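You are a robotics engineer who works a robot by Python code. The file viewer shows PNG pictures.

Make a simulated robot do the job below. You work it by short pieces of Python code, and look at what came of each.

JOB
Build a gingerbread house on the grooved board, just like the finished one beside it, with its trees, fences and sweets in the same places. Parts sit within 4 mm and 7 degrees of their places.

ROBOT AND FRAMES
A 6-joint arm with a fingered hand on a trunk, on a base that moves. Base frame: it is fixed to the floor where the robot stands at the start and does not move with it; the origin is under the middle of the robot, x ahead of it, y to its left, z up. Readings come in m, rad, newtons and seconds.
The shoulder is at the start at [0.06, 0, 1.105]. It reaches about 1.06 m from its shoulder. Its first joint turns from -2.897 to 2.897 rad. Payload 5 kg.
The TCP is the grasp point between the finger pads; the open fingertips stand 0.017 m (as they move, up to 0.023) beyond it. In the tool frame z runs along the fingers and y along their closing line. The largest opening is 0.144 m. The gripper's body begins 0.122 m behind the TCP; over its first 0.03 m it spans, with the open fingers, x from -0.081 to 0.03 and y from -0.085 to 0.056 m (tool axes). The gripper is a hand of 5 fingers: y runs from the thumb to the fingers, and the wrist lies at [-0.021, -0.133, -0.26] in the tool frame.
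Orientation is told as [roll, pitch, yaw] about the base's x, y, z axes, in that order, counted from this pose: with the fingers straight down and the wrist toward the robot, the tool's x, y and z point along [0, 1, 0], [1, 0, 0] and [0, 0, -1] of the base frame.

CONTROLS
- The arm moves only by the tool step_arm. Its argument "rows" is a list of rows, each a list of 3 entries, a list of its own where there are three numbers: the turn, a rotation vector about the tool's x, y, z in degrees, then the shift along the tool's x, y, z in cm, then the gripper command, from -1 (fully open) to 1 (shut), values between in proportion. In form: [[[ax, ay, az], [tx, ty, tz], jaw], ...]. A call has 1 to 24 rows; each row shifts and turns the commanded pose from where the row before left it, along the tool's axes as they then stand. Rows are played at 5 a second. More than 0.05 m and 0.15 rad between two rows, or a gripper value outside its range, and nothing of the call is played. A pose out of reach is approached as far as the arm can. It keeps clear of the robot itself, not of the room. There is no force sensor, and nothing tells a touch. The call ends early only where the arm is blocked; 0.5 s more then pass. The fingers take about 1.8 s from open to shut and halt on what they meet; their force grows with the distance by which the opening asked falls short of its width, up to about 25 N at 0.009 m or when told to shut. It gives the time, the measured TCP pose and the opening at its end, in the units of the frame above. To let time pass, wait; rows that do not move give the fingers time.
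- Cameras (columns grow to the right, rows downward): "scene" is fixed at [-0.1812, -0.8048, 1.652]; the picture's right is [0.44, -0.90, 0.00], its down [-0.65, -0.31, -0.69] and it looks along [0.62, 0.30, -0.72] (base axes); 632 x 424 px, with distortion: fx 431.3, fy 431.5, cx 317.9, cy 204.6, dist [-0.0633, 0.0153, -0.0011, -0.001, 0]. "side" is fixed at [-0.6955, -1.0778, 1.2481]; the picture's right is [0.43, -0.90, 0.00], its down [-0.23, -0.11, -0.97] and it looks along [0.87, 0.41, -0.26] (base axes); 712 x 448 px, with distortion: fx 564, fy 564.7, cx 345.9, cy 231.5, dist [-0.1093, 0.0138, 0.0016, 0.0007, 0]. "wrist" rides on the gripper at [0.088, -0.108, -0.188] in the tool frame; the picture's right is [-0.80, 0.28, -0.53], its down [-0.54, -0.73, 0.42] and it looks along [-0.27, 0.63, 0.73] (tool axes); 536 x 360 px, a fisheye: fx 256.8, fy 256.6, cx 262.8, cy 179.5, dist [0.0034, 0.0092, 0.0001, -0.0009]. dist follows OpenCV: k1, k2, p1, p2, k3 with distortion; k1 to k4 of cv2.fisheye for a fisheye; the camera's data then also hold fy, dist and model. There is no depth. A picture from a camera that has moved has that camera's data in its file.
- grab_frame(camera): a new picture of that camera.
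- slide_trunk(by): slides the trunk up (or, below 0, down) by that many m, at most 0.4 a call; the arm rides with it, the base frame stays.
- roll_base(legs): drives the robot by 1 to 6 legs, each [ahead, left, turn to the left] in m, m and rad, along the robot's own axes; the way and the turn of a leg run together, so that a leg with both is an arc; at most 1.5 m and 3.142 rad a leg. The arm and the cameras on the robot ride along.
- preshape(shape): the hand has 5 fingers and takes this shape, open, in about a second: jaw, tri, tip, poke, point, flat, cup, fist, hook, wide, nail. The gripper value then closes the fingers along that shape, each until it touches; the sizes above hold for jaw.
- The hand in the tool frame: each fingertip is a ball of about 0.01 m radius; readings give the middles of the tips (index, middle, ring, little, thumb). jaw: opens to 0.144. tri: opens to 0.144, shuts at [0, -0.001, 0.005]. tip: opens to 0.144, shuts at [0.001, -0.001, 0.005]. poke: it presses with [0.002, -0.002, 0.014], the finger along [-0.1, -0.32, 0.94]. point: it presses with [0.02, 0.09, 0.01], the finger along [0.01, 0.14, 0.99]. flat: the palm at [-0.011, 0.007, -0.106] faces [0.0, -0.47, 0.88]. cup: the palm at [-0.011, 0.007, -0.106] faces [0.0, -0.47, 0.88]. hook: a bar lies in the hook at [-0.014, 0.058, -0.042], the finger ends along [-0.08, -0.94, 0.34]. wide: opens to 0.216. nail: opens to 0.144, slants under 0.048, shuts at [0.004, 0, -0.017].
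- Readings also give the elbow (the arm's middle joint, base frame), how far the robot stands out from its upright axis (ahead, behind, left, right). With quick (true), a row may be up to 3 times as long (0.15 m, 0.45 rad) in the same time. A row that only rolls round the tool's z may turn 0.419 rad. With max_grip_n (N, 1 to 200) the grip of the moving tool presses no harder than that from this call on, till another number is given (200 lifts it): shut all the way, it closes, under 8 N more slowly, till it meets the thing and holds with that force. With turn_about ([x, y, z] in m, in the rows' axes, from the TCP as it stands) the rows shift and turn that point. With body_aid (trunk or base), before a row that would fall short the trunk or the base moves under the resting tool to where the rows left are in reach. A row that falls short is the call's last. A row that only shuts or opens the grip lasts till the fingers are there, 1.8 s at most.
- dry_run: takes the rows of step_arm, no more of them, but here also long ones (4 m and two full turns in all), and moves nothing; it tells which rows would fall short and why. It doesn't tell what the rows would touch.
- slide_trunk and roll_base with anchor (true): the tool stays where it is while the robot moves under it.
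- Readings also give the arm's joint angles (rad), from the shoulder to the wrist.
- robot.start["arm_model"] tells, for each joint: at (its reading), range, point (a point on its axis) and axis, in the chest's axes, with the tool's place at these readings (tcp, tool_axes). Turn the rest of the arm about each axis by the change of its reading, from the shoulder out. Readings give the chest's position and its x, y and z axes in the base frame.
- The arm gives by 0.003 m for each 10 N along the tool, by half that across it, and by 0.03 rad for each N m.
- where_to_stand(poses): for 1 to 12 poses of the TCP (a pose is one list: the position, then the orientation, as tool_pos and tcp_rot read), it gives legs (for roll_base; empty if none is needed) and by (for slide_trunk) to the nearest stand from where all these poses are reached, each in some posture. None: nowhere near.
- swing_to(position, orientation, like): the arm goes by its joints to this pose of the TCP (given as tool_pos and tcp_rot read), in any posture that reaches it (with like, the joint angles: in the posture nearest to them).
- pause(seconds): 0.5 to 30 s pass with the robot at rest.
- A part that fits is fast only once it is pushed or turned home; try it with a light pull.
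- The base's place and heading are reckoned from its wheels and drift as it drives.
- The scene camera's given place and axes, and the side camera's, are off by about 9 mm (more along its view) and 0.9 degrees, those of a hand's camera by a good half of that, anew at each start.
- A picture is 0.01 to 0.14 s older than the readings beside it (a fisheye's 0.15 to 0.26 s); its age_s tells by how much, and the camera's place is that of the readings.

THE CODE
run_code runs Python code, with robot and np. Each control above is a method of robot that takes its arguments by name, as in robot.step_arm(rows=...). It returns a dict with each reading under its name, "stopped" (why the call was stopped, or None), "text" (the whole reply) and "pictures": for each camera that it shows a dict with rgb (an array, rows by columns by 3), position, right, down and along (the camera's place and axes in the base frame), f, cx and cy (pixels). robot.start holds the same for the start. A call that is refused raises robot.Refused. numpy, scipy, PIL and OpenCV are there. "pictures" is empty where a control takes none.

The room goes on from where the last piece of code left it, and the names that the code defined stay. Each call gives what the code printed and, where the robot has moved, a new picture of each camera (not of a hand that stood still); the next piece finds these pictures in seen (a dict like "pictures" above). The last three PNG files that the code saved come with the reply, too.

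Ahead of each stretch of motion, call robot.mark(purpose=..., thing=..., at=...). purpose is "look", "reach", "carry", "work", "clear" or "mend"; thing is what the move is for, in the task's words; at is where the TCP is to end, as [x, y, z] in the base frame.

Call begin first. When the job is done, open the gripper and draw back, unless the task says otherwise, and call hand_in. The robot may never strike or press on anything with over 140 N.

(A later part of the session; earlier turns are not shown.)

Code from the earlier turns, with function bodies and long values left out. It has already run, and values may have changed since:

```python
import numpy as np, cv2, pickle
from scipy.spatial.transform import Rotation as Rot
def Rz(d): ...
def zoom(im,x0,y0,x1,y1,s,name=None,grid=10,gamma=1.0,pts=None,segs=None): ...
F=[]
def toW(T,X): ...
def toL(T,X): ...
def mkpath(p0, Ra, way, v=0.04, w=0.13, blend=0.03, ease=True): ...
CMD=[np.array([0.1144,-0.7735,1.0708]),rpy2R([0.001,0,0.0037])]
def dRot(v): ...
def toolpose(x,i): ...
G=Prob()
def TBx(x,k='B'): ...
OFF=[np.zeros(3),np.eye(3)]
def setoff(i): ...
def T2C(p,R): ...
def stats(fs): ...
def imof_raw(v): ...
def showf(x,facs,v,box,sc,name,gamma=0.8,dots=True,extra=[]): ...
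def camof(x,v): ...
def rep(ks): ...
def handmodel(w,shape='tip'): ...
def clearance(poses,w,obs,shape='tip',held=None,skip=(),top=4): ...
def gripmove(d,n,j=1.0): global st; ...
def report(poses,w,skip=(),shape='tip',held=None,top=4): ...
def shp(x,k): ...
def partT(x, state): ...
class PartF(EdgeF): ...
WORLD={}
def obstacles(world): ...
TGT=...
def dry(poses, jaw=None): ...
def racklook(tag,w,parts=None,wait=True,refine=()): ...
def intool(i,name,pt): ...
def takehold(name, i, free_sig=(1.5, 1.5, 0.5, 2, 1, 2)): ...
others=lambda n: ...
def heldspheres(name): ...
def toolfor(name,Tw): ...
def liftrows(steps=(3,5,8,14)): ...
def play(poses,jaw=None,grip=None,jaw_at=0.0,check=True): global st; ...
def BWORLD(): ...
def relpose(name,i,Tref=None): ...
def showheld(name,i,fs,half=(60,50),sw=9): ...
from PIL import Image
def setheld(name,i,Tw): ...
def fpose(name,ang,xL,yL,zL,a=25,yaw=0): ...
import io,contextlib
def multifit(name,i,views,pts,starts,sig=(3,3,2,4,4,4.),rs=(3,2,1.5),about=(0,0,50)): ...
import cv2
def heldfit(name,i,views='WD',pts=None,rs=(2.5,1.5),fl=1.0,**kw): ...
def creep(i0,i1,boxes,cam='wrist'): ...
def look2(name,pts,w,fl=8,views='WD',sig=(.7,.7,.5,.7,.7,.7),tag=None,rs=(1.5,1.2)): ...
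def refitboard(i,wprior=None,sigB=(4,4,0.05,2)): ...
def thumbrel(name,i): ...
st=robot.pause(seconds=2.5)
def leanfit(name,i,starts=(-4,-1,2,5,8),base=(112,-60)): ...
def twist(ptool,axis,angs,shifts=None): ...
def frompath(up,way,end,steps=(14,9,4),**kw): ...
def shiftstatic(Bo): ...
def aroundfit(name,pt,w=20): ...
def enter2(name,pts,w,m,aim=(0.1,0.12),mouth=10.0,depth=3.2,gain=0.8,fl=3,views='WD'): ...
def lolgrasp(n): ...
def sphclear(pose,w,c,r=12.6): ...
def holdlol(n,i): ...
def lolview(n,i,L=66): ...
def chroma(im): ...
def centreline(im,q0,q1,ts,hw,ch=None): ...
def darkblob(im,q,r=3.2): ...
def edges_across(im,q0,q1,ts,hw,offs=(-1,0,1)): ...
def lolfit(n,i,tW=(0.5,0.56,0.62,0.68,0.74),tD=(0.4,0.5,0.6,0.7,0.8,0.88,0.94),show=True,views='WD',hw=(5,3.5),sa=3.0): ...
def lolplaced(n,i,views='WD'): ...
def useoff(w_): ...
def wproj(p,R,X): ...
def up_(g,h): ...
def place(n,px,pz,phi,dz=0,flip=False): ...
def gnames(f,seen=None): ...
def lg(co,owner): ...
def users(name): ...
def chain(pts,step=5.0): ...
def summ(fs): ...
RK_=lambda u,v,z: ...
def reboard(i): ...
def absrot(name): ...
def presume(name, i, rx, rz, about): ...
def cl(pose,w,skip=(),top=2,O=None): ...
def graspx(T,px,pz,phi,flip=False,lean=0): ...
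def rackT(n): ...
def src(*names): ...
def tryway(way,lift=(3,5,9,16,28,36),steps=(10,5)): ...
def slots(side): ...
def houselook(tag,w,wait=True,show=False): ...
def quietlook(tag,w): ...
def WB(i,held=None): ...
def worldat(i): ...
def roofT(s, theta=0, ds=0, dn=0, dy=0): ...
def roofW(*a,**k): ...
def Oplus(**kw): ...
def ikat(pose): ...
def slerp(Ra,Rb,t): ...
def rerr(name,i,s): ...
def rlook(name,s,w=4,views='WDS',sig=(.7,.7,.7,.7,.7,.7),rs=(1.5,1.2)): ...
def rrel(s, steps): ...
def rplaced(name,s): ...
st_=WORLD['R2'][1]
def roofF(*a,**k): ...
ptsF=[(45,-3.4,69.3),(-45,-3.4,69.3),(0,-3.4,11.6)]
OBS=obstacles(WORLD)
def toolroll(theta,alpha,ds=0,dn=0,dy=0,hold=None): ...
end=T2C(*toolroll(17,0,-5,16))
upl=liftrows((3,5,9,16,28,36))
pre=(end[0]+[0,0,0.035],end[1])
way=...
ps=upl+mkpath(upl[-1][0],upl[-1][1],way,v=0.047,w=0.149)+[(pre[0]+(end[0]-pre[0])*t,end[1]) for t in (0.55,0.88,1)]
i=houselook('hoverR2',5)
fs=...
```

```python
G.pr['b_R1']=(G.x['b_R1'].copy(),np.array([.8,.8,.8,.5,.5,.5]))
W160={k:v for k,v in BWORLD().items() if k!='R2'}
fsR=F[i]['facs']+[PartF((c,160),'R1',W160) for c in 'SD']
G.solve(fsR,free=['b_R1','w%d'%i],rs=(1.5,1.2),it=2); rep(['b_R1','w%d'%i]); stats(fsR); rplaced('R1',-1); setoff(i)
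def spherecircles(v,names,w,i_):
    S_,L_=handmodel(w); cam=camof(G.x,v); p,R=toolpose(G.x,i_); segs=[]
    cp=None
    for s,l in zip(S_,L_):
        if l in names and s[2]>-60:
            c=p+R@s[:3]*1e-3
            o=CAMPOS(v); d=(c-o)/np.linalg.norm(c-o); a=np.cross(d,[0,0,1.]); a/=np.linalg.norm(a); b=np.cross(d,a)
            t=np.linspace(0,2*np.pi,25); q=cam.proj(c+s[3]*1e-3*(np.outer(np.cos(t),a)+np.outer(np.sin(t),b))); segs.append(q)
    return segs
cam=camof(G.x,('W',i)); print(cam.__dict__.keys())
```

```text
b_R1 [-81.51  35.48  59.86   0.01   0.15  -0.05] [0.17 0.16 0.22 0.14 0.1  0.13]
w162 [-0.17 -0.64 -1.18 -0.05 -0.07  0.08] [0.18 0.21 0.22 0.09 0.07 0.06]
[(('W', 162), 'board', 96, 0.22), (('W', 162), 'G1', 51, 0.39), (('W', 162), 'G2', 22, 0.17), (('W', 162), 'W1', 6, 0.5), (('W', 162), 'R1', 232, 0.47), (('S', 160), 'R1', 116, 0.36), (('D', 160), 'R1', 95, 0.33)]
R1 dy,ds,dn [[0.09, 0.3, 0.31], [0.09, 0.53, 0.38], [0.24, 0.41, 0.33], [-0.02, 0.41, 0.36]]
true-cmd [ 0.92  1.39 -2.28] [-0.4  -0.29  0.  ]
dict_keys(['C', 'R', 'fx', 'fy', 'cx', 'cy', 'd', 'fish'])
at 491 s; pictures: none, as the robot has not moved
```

```python
def CAMPOS(v): return camof(G.x,v).C
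def drawhand(v,names,w,box,sc,step=2,gamma=0.55):
    c=zoom(imof_raw(v),*box,sc,None,gamma=gamma).copy()
    for q in spherecircles(v,names,w,v[1])[::step]:
        cv2.polylines(c,[np.round((q-box[:2])*sc).astype(np.int32)],True,(255,255,0),1,cv2.LINE_AA)
    return c
a=drawhand(('W',i),('thumb',),5,(235,215,325,305),8); a0=zoom(imof_raw(('W',i)),235,215,325,305,8,None,gamma=0.55)
Image.fromarray(np.hstack([a,a0])).save('a.png')
b=drawhand(('S',158),('thumb',),4,(425,240,485,300),12); b0=zoom(imof_raw(('S',158)),425,240,485,300,12,None,gamma=0.55)
Image.fromarray(np.hstack([b,b0])).save('b.png')
c=drawhand(('S',154),('thumb',),4,(215,75,275,135),12); c0=zoom(imof_raw(('S',154)),215,75,275,135,12,None,gamma=0.55)
Image.fromarray(np.hstack([c,c0])).save('c.png')
```

```text
at 491 s; pictures: a.png, b.png, c.png
```

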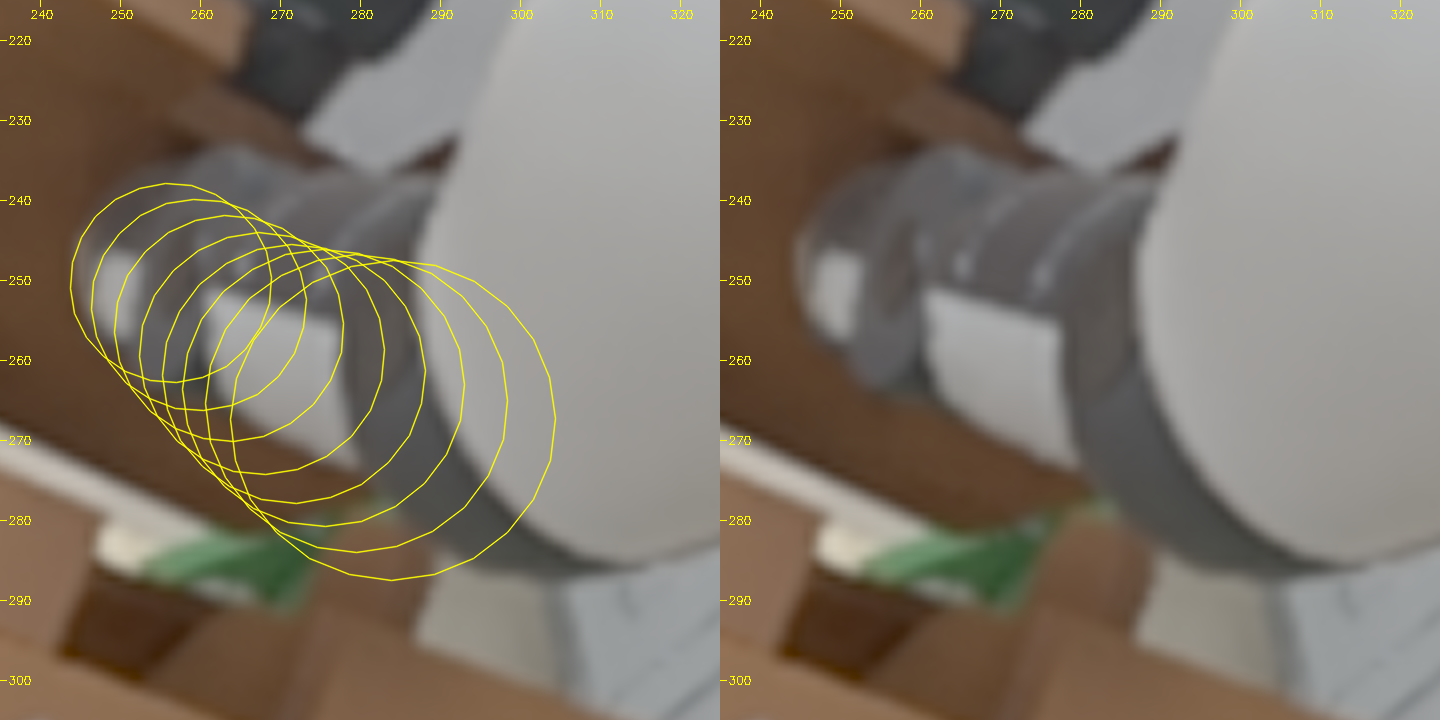

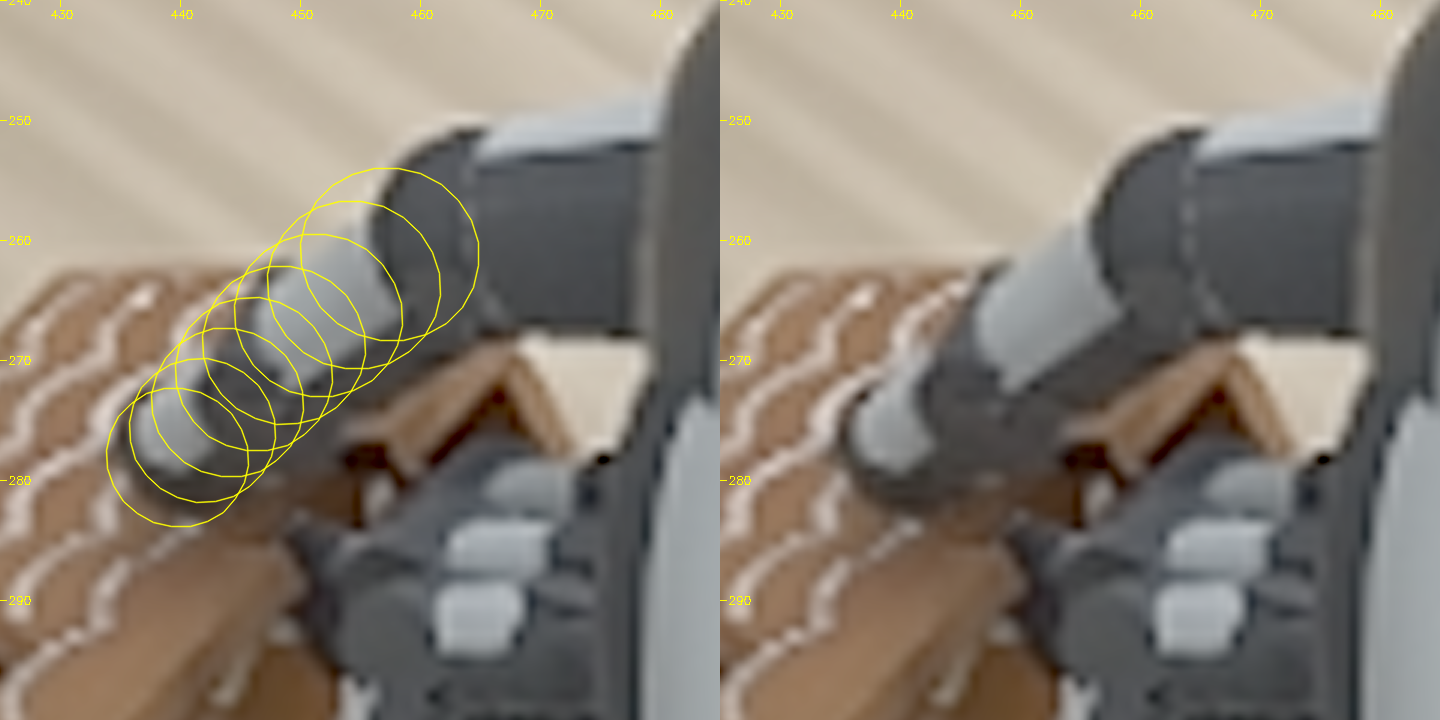

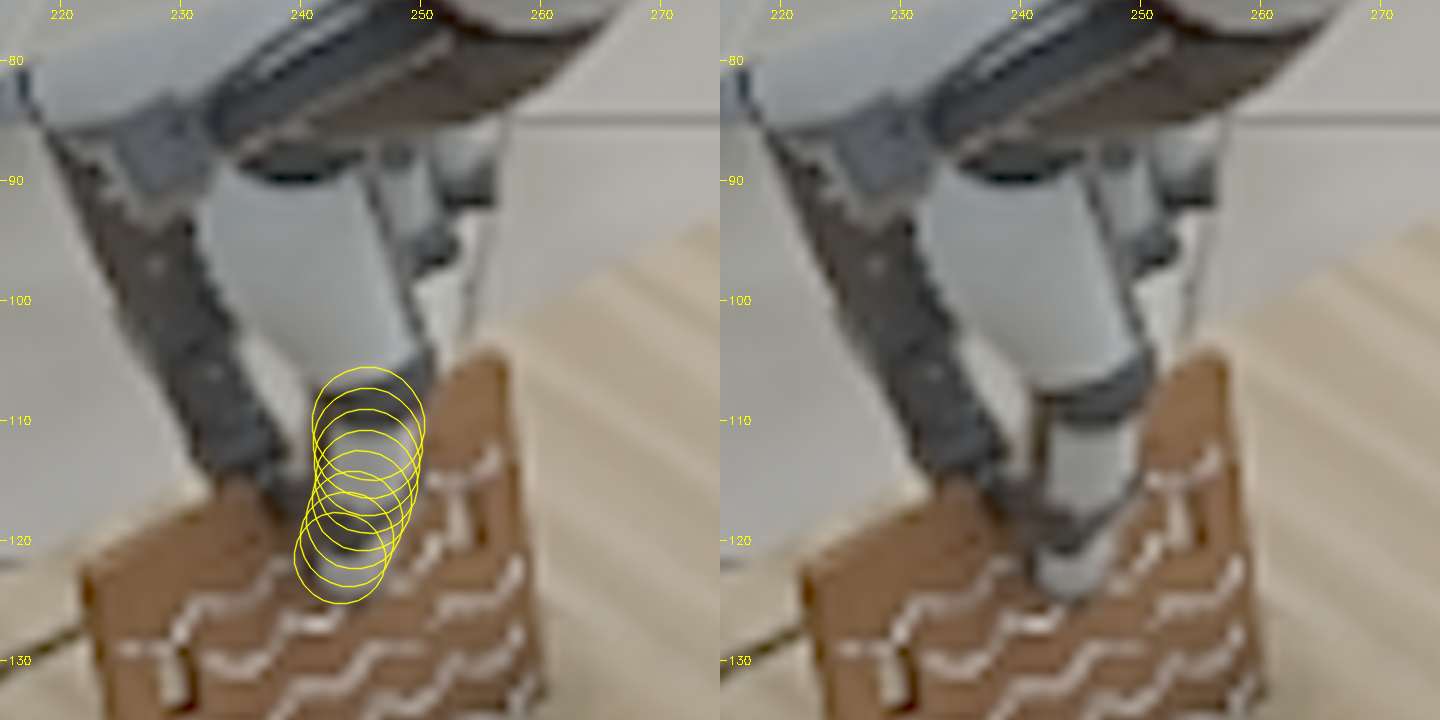

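```python
from scipy.optimize import least_squares
obs_={'tip':[(('W',162),(256.8,246.8),12),(('S',158),(440.6,277.3),5.5),(('S',154),(244.2,121.8),3.6)],
      'ip':[(('W',162),(266,249),15.3),(('S',158),(447.8,274.3),6.2),(('S',154),(245.3,117),4.3)],
      'mcp':[(('W',162),(303,262),25),(('S',158),(464.7,259.5),8.6),(('S',154),(246.5,106),5.2)]}
TJ={}
for k,ob in obs_.items():
    def res(v):
        out=[]
        for view,uv,r in ob:
            p,R=toolpose(G.x,view[1]); cam=camof(G.x,view); X=p+R@v[:3]*1e-3; q=cam.proj(X[None])[0]; d=np.linalg.norm(X-cam.C)
            out+=list(q-uv)+[0.7*(cam.fx*v[3]*1e-3/d-r)]
        return out
    r=least_squares(res,[0,-20,-10,11]); TJ[k]=r.x; print(k,np.round(r.x,1),np.round(r.fun,1))
print(np.round(np.array(F[158]['st']['fingertips'])[4]*1e3,1),np.round(np.array(F[154]['st']['fingertips'])[4]*1e3,1))
zoom(imof_raw(('D',162)),440,185,510,255,13,'a.png',gamma=0.6); zoom(imof_raw(('D',159)),435,195,505,265,13,'b.png',gamma=0.6);zoom(imof_raw(('D',146)),465,175,535,245,13,'c.png',gamma=0.6);
```

```text
tip [  1.8 -11.3   3.5  10.7] [-0.3  0.8  0.1  0.4  0.9 -0.1 -1.6 -0.7 -0. ]
ip [  2.3 -18.3 -16.5  12.3] [ 0.2  0.4  0.  -0.5 -0.   0.1 -2.3 -0.2 -0.1]
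mcp [  3.9 -42.1 -71.   15. ] [-0.2  0.6  0.1  0.2  0.8 -0.4 -1.5 -1.   0. ]
[  0.2 -13.    3.1] [ -0.1 -13.6   3.9]
at 491 s; pictures: a.png, b.png, c.png
```

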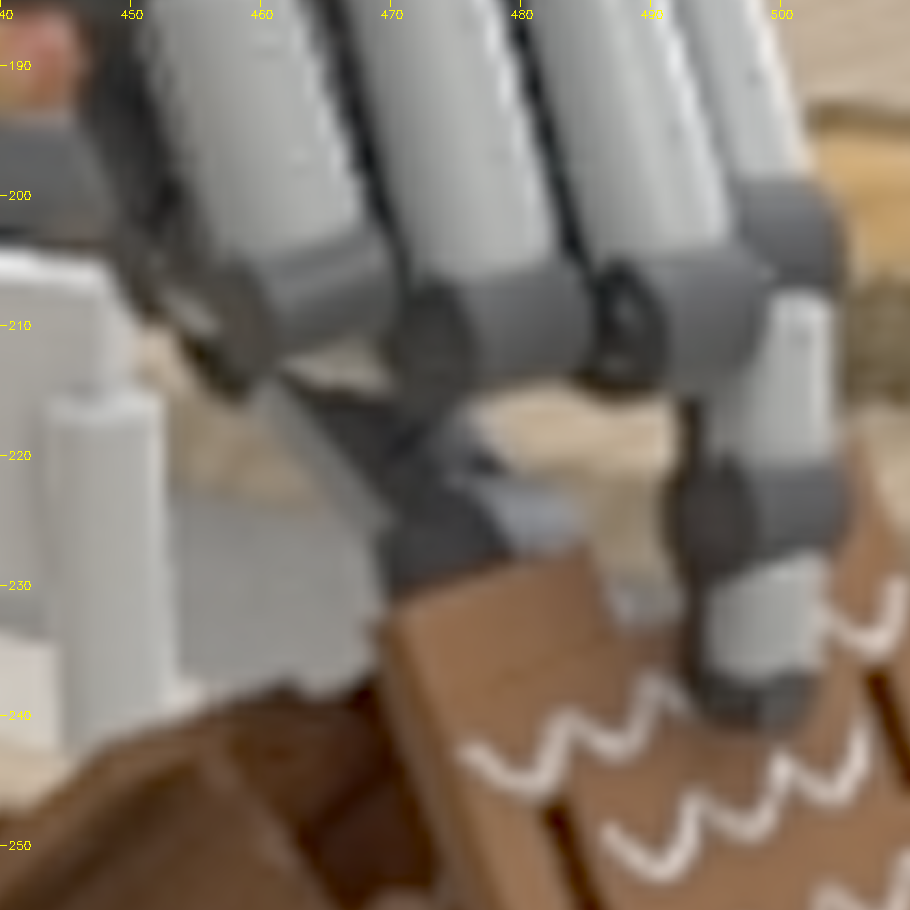

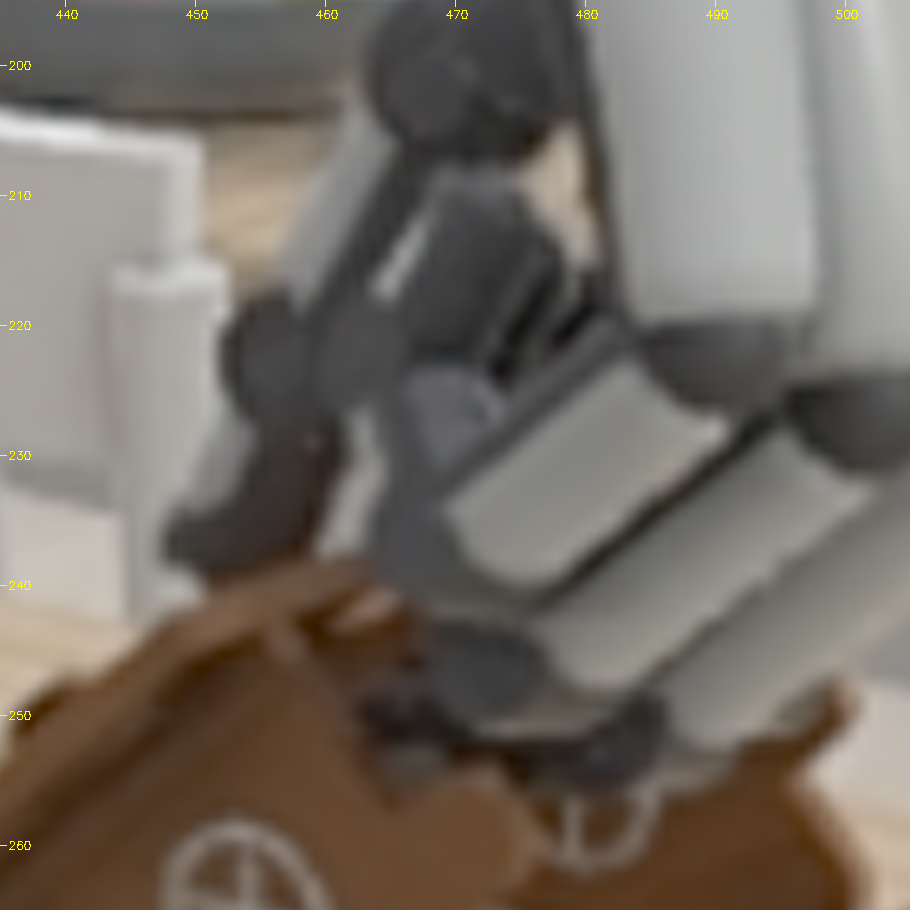

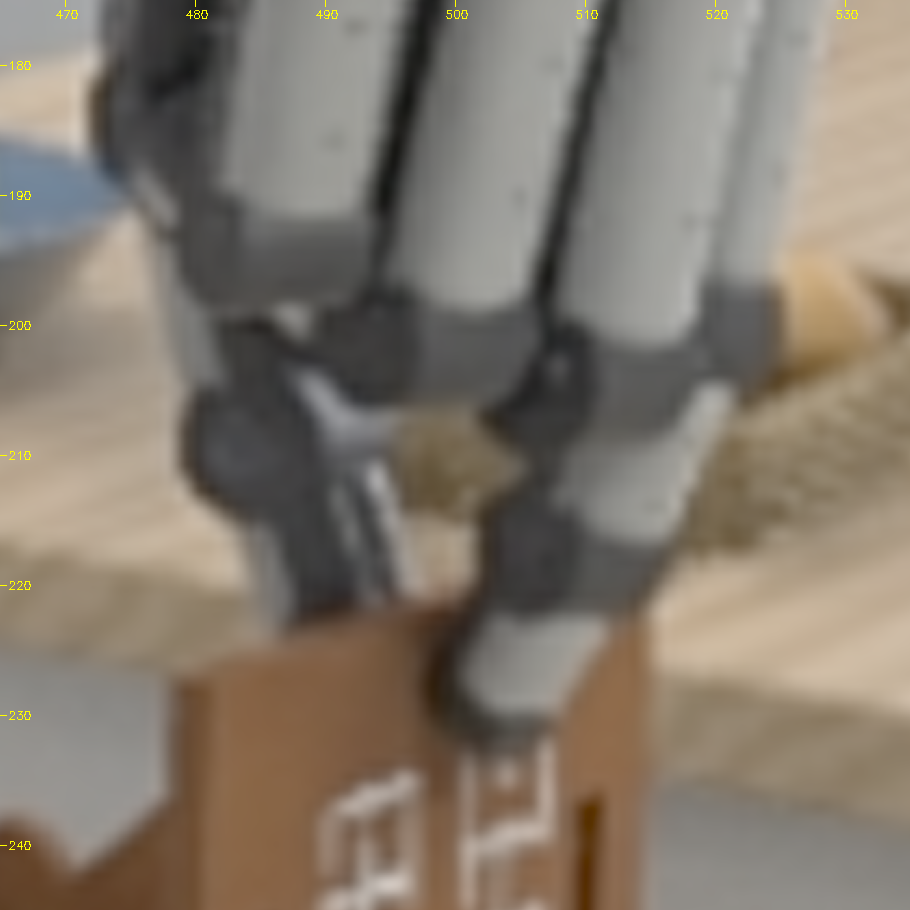

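```python
def thumbsph():
    a,b,c=np.array([0,-11.5,4.2,10.5]),np.array([0.5,-20,-22,12.]),np.array([2,-42,-71,14.])
    return np.array([a+(b-a)*t for t in np.linspace(0,1,8)]+[b+(c-b)*t for t in np.linspace(0,1,12)[1:]])
def thumbnotch(pose):
    # thumb against the left roof's notch: depth room, and sideways offset of the thumb where it crosses
    T=partT(G.x,WORLD['R1'][1]); S_=thumbsph(); q=toL(T,pose[0]+S_[:,:3]@pose[1].T*1e-3)
    dy=np.maximum(np.abs(q[:,1])-3.4,0); dz=q[:,2]-96.0; room=(np.hypot(dy,np.maximum(dz,0))-S_[:,3]).min()
    dip=max(110.4-(q[k,2]-np.sqrt(max(S_[k,3]**2-dy[k]**2,0))) if dy[k]<S_[k,3] else -99 for k in range(len(q)))
    k=np.argmin(np.abs(q[:,1])); return 'room %.1f dip %.1f side %.1f'%(room,dip,q[k,0])
def r2state(i):
    T=relpose('R2',i)[0]; TB_=TBx(G.x); z=TB_[1].T@T[1][:,2]; th=np.degrees(np.arctan2(z[2],-z[0]))-45; out=[]
    for n in('G2','G1'):
        Tg=partT(G.x,WORLD[n][1]); H=shp(G.x,'gable')['H']
        def gp(s,n_): return toL(T,toW(Tg,np.array([(s+n_)/2**.5,0,H+(n_-s)/2**.5])))
        up_c,lo_c,hg=gp(34.3,15),gp(47.9,15),gp(98.7,0)
        out.append('%s: tab y-in-hole %.2f | upper corner s %.1f in %.1f | lower s %.1f in %.1f | eave gap %.1f'%(n,(abs(lo_c[0])-45)*(1 if n=='G1' else -1),110.35-up_c[2],up_c[1]+3.4,110.35-lo_c[2],lo_c[1]+3.4,-hg[1]-3.4))
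    print('theta %.1f'%th,'absrot',np.round(absrot('R2'),1),thumbnotch(toolpose(G.x,i))); print('\n'.join(out)); return th
def r2look(views='WDS',sig=(.7,.7,.7,.7,.7,.7),rs=(1.5,1.2),w=5):
    i=quietlook('R2l',w); k='h_R2'; G.pr[k]=(G.x[k].copy(),np.array(sig,float))
    with contextlib.redirect_stdout(io.StringIO()): fs=heldfit('R2',i,views,ptsF,rs=rs,fl=1)
    F[i]['hf']=fs; print(i,'h',np.round(G.x[k],1),[(f.v[0],len(f.res(G.x)),round(float(np.sqrt(np.mean(f.res(G.x)**2))*f.sig),2)) for f in fs if len(f.res(G.x))]); r2state(i); return i
G.pr['h_R2']=(G.x['h_R2'].copy(),np.array([1,1,1,1,1,1.])); fs=heldfit('R2',i,'WDS',ptsF,rs=(1.5,1.2)); r2state(i)
for th,al,ds,dn in ((17,0,-2.5,1.5),(15,3,-2.3,0),(12,8,-2,0),(10,13,-1.5,0),(8,17,-1,0),(6.5,20,-0.7,0),(5,22,-0.4,0)):
    print(th,al,thumbnotch(toolroll(th,al,ds,dn)))
e=T2C(*toolroll(17,0,-2.8,2.0)); mid=T2C(*toolroll(17,0,-4,7))
ps=[(CMD[0]+(mid[0]-CMD[0])*0.5,slerp(CMD[1],e[1],0.6)),mid,(mid[0]+(e[0]-mid[0])*0.7,e[1]),e]
play(ps)
i=r2look(); showheld('R2',i,F[i]['hf'])
```

```text
h_R2 [ 0.73 -5.73 89.11 -1.28 -0.02  2.13] [0.16 0.1  0.15 0.08 0.12 0.1 ]
[(('W', 162), 'R2', 220, 0.21), (('D', 162), 'R2', 116, 0.42), (('S', 162), 'R2', 95, 0.33)]
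R2 origin vs target [-2.33 11.01 -0.36] rot deg [-18.38   0.47  -0.4 ]
  pts-target [[-1.72, 32.67, -3.14], [-1.71, 33.41, -2.51], [-2.24, 14.84, 0.12]]
theta 18.4 absrot [-4.5  0.3  2.4] room 27.7 dip -13.9 side -2.8
G2: tab y-in-hole -1.93 | upper corner s 37.2 in -19.9 | lower s 50.1 in -15.7 | eave gap 13.9
G1: tab y-in-hole -1.80 | upper corner s 38.1 in -20.2 | lower s 51.0 in -15.9 | eave gap 14.1
17 0 room 13.1 dip 0.7 side -1.1
15 3 room 10.3 dip 3.9 side -1.1
12 8 room 8.0 dip 6.3 side -1.1
10 13 room 7.4 dip 6.8 side -1.0
8 17 room 6.2 dip 8.2 side -1.0
6.5 20 room 5.0 dip 9.4 side -0.9
5 22 room 3.2 dip 11.1 side -0.9
t 492.4 rows 4 read-cmd mm [ 1.8  3.4 -1.3] deg [-0.12 -0.27 -0.  ] width 4.3 trunk [-0.364, 0.226]
reg [91, 37, 14, 21, 226] 0.42 [ 0.17 -1.21 -1.05 -0.1  -0.08 -0.02]
163 h [ 0.8 -5.5 88.9 -1.1  0.   2.2] [('W', 159, 0.23), ('D', 114, 0.32), ('S', 93, 0.22)]
theta 17.0 absrot [-4.3  0.3  2.4] room 13.7 dip 0.2 side -1.6
G2: tab y-in-hole -0.50 | upper corner s 36.1 in -6.0 | lower s 49.2 in -2.1 | eave gap 1.6
G1: tab y-in-hole -0.37 | upper corner s 36.2 in -5.8 | lower s 49.2 in -1.8 | eave gap 1.3
at 493 s; pictures: scene, wrist, side, a.png, b.png, c.png
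```

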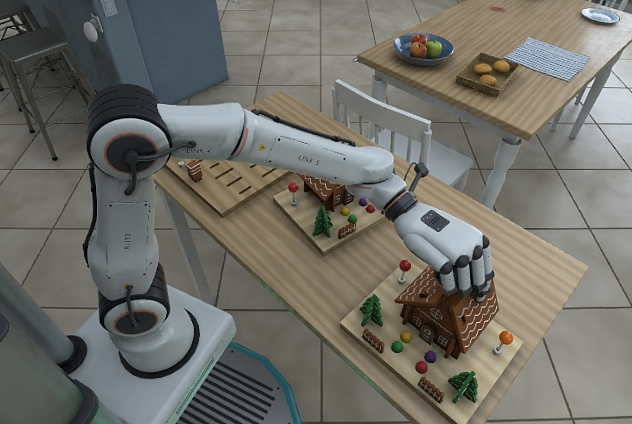

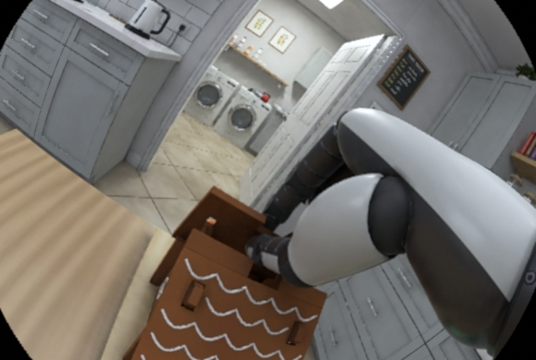

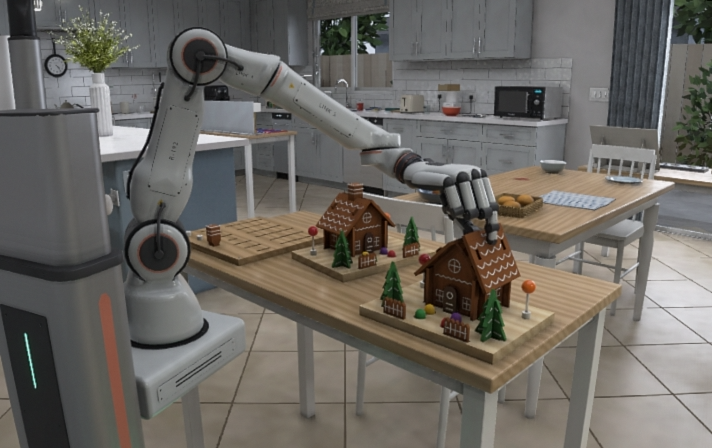

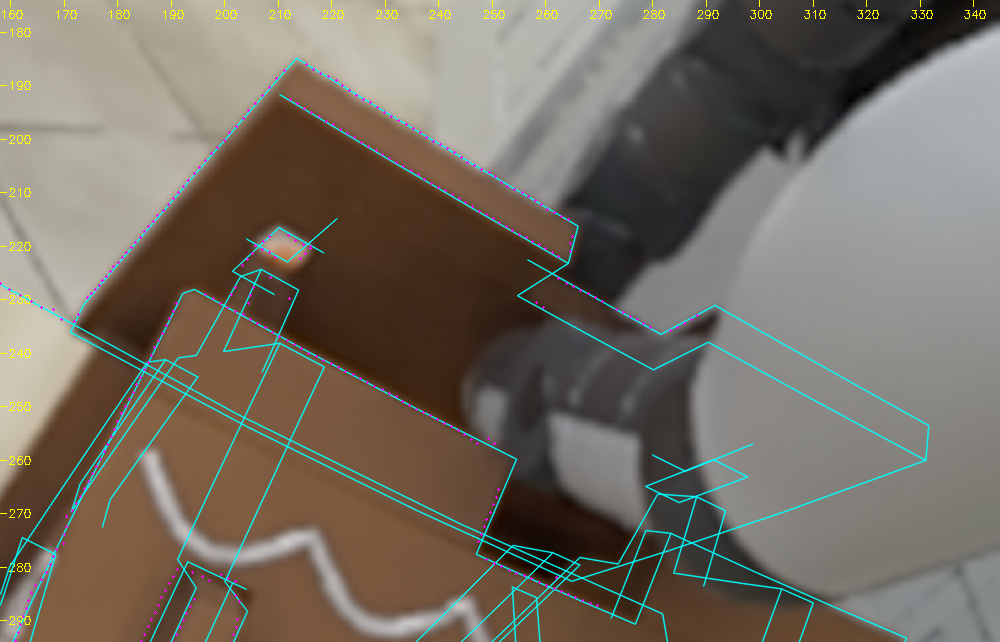

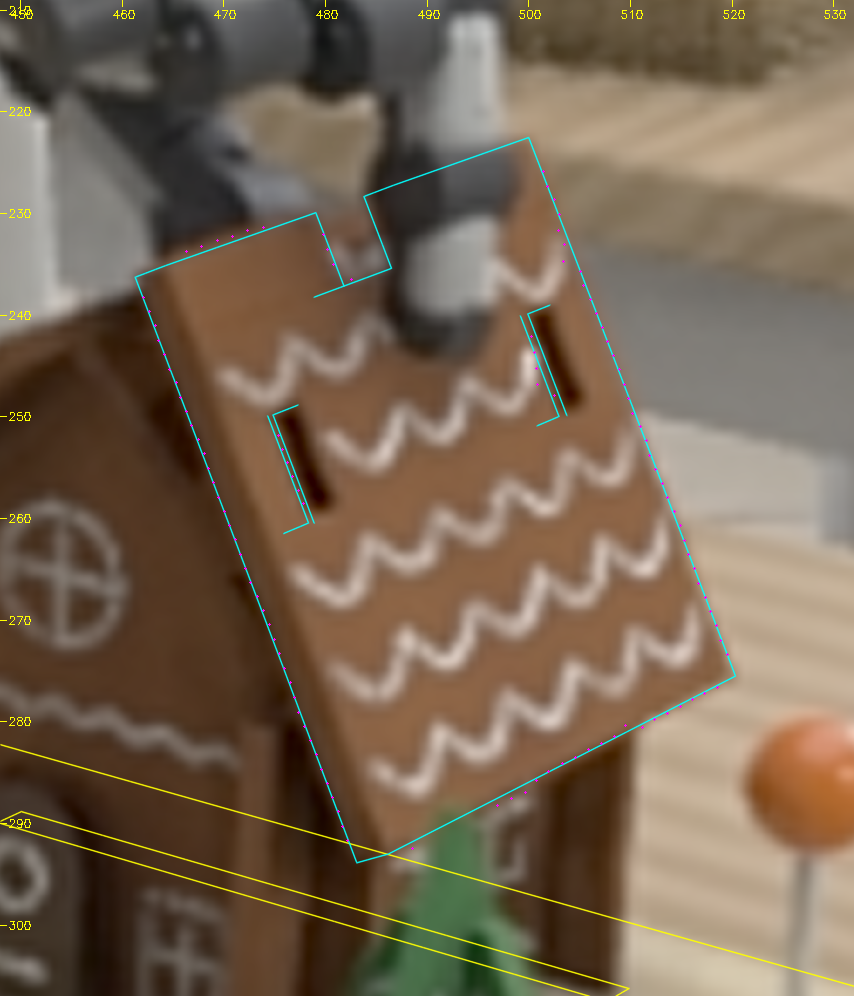

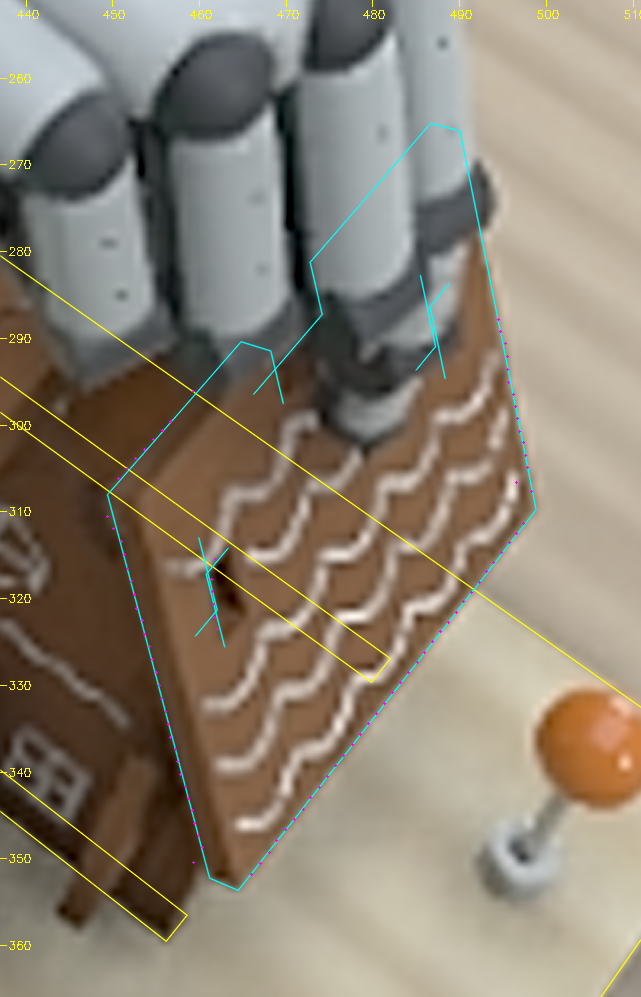

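```python
stt=WORLD['R2'][1]; HOLD=(G.x['h_R2'][:3].copy(),stt[2]@dRot(G.x['h_R2'][3:]))
def rollcmd(th,al,ds,dn=0,dy=0,yaw=0):
    p,R=toolroll(th,al,ds,dn,dy,hold=HOLD); c=p+R@np.array([0.5,0,4.3])*1e-3
    Rr=Rot.from_rotvec(R[:,2]*np.radians(yaw)).as_matrix(); return T2C(c+Rr@(p-c),Rr@R)
seq=[(16.3,0,-2.0,0.9,0,0),(15.3,1,-1.7,0.2,0,-0.3),(14.1,2.5,-1.6,0,0,-0.6),(13,4,-1.5,0,0,-0.8)]
ps=[rollcmd(*s) for s in seq]
print(np.round([(p-CMD[0])*1e3 for p,_ in ps],1))
play(ps,grip=7)
i=quietlook('R2l',5); setheld('R2',i,roofF(13,-1.5,0))
def r2fit(i,sig=(1.5,1.5,1.5,2,1,1.5),views='WDS',rs=(2.5,1.5,1.2)):
    k='h_R2'; G.pr[k]=(G.x[k].copy(),np.array(sig,float))
    with contextlib.redirect_stdout(io.StringIO()): fs=heldfit('R2',i,views,ptsF,rs=rs,fl=1)
    F[i]['hf']=fs; v=G.x[k]; pin=v[:3]+WORLD['R2'][1][2]@dRot(v[3:])@np.array([0,0,85.])
    print(i,'pinch pt in tool',np.round(pin,1),[(f.v[0],len(f.res(G.x)),round(float(np.sqrt(np.mean(f.res(G.x)**2))*f.sig),2)) for f in fs if len(f.res(G.x))],'tips',np.round(np.array(F[i]['st']['fingertips'])[[0,4]]*1e3,1).tolist()); return r2state(i)
r2fit(i); showheld('R2',i,F[i]['hf'])
```

```text
[[-0.2  0.8 -2. ]
 [ 0.3  2.4 -3.2]
 [ 0.8  3.8 -4.1]
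 [ 1.2  4.9 -4.8]]
t 494.2 rows 4 read-cmd mm [ 1.5  1.7 -1.6] deg [-0.27 -0.14  0.21] width 4.5 trunk [-0.364, 0.226]
reg [92, 32, 15, 21, 224] 0.44 [-1.25 -0.72 -0.5  -0.15 -0.3  -0.  ]
164 pinch pt in tool [0.6 0.2 4.6] [('W', 143, 0.18), ('D', 113, 0.33), ('S', 91, 0.27)] tips [[2.2, 11.7, 5.9], [-0.8, -12.0, 4.5]]
theta 12.4 absrot [0.3 0.4 1.3] room 7.7 dip 6.3 side 0.4
G2: tab y-in-hole 0.70 | upper corner s 32.9 in -0.3 | lower s 46.2 in 2.6 | eave gap 1.2
G1: tab y-in-hole 0.83 | upper corner s 33.5 in -0.2 | lower s 46.7 in 2.7 | eave gap 1.1
at 495 s; pictures: scene, wrist, side, a.png, b.png, c.png
```

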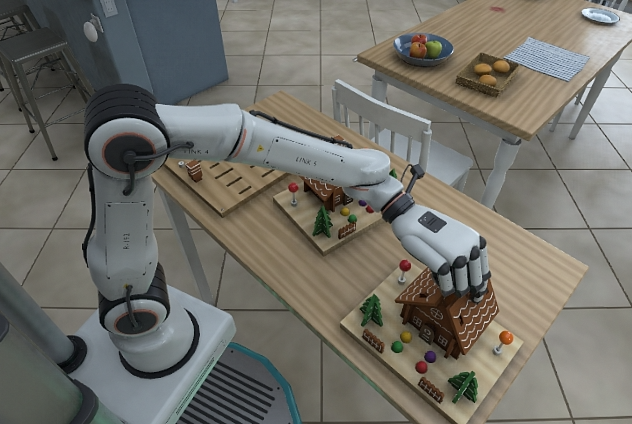

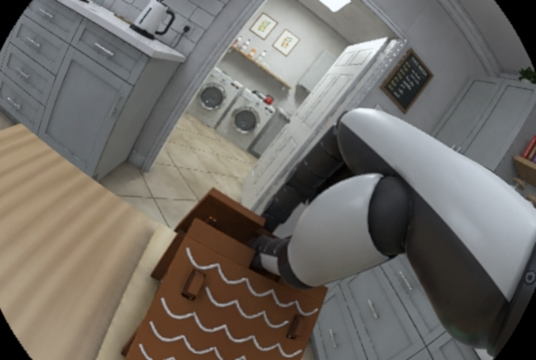

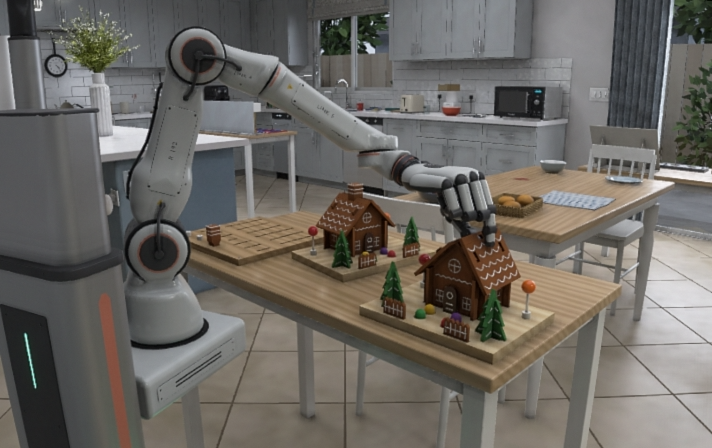

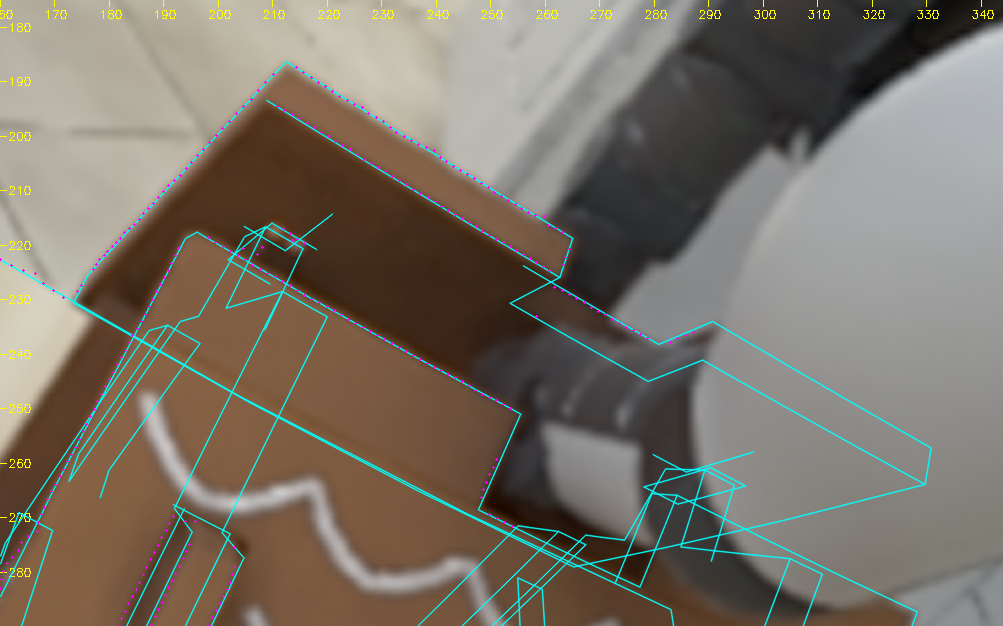

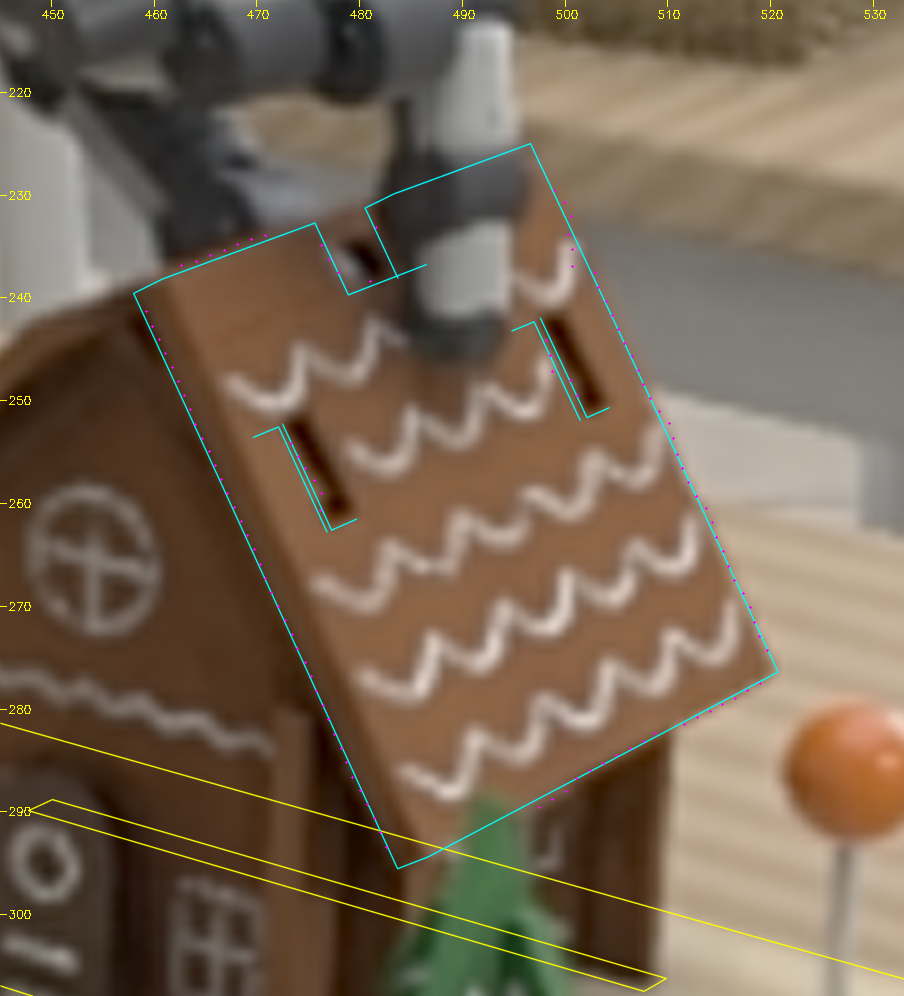

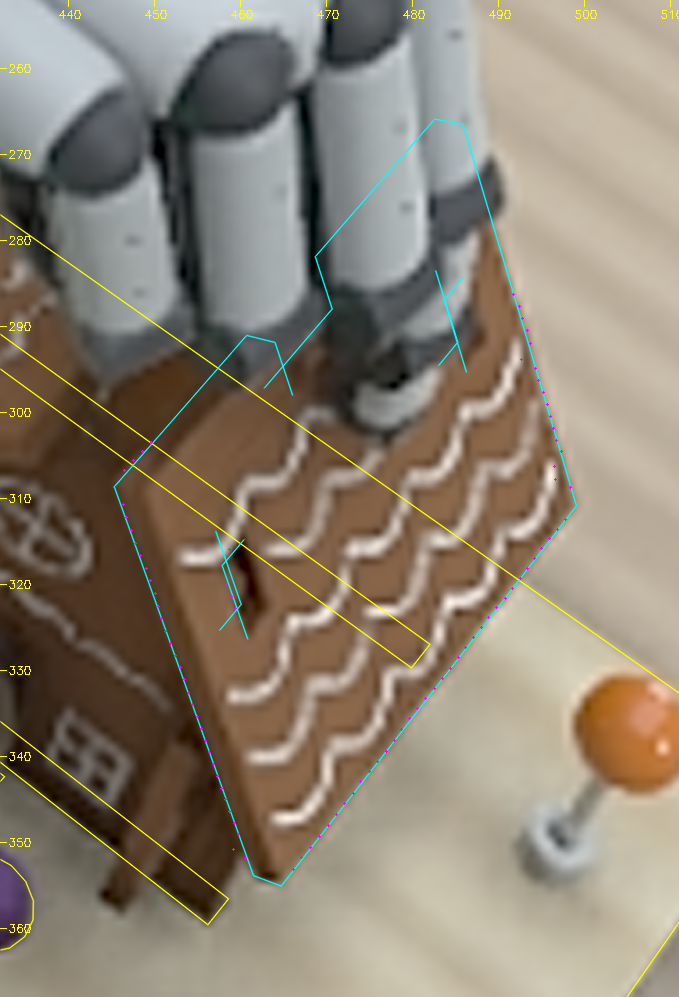

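```python
p0_,R0_=rollcmd(12.4,4.6,-0.4,1.2,-0.75,-1.0); print('now',np.round((p0_-CMD[0])*1e3,2),np.round(np.degrees(Rot.from_matrix(R0_@CMD[1].T).as_rotvec()),2))
seq=[(11.7,7,-1.0,1.2,-0.2,-1.2),(10.6,10.5,-1.0,1.2,-0.1,-1.4),(9.5,14,-0.9,1.2,-0.1,-1.6),(8.5,16.8,-0.8,1.2,-0.1,-1.8),(8.0,18,-0.7,1.2,-0.1,-1.8)]
ps=[rollcmd(*s) for s in seq]
print(np.round([(p-CMD[0])*1e3 for p,_ in ps],1)); print([thumbnotch((p+OFF[0],OFF[1]@R)) for p,R in ps])
play(ps,grip=6)
i=quietlook('R2l',5); setheld('R2',i,roofF(8,-0.7,1.2)); r2fit(i); showheld('R2',i,F[i]['hf'])
```

```text
now [ 0.37  0.08 -0.89] [ 0.09  0.23 -0.16]
[[ 1.2  0.9 -0.7]
 [ 1.7  1.9 -1.3]
 [ 2.   2.8 -2.1]
 [ 2.3  3.7 -2.8]
 [ 2.4  4.1 -3.2]]
['room 7.6 dip 6.7 side -0.5', 'room 7.9 dip 6.4 side -0.5', 'room 8.1 dip 6.2 side -0.5', 'room 8.0 dip 6.2 side -0.3', 'room 7.9 dip 6.5 side -0.3']
t 496.0 rows 5 read-cmd mm [ 1.3  1.1 -1.2] deg [-0.12 -0.21  0.09] width 3.2 trunk [-0.364, 0.226]
reg [99, 32, 14, 14, 233] 0.49 [-2.19 -0.49 -0.4  -0.34 -0.58  0.08]
165 pinch pt in tool [0.8 0.1 4.8] [('W', 117, 0.29), ('D', 113, 0.4), ('S', 85, 0.31)] tips [[2.6, 11.3, 5.0], [0.6, -13.2, 5.5]]
theta 7.6 absrot [14.  -0.2  0.7] room 8.5 dip 5.9 side 0.2
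G2: tab y-in-hole 0.28 | upper corner s 33.8 in 4.9 | lower s 47.3 in 6.7 | eave gap 1.4
G1: tab y-in-hole 0.40 | upper corner s 33.3 in 5.0 | lower s 46.8 in 6.8 | eave gap 1.3
at 496 s; pictures: scene, wrist, side, a.png, b.png, c.png
```

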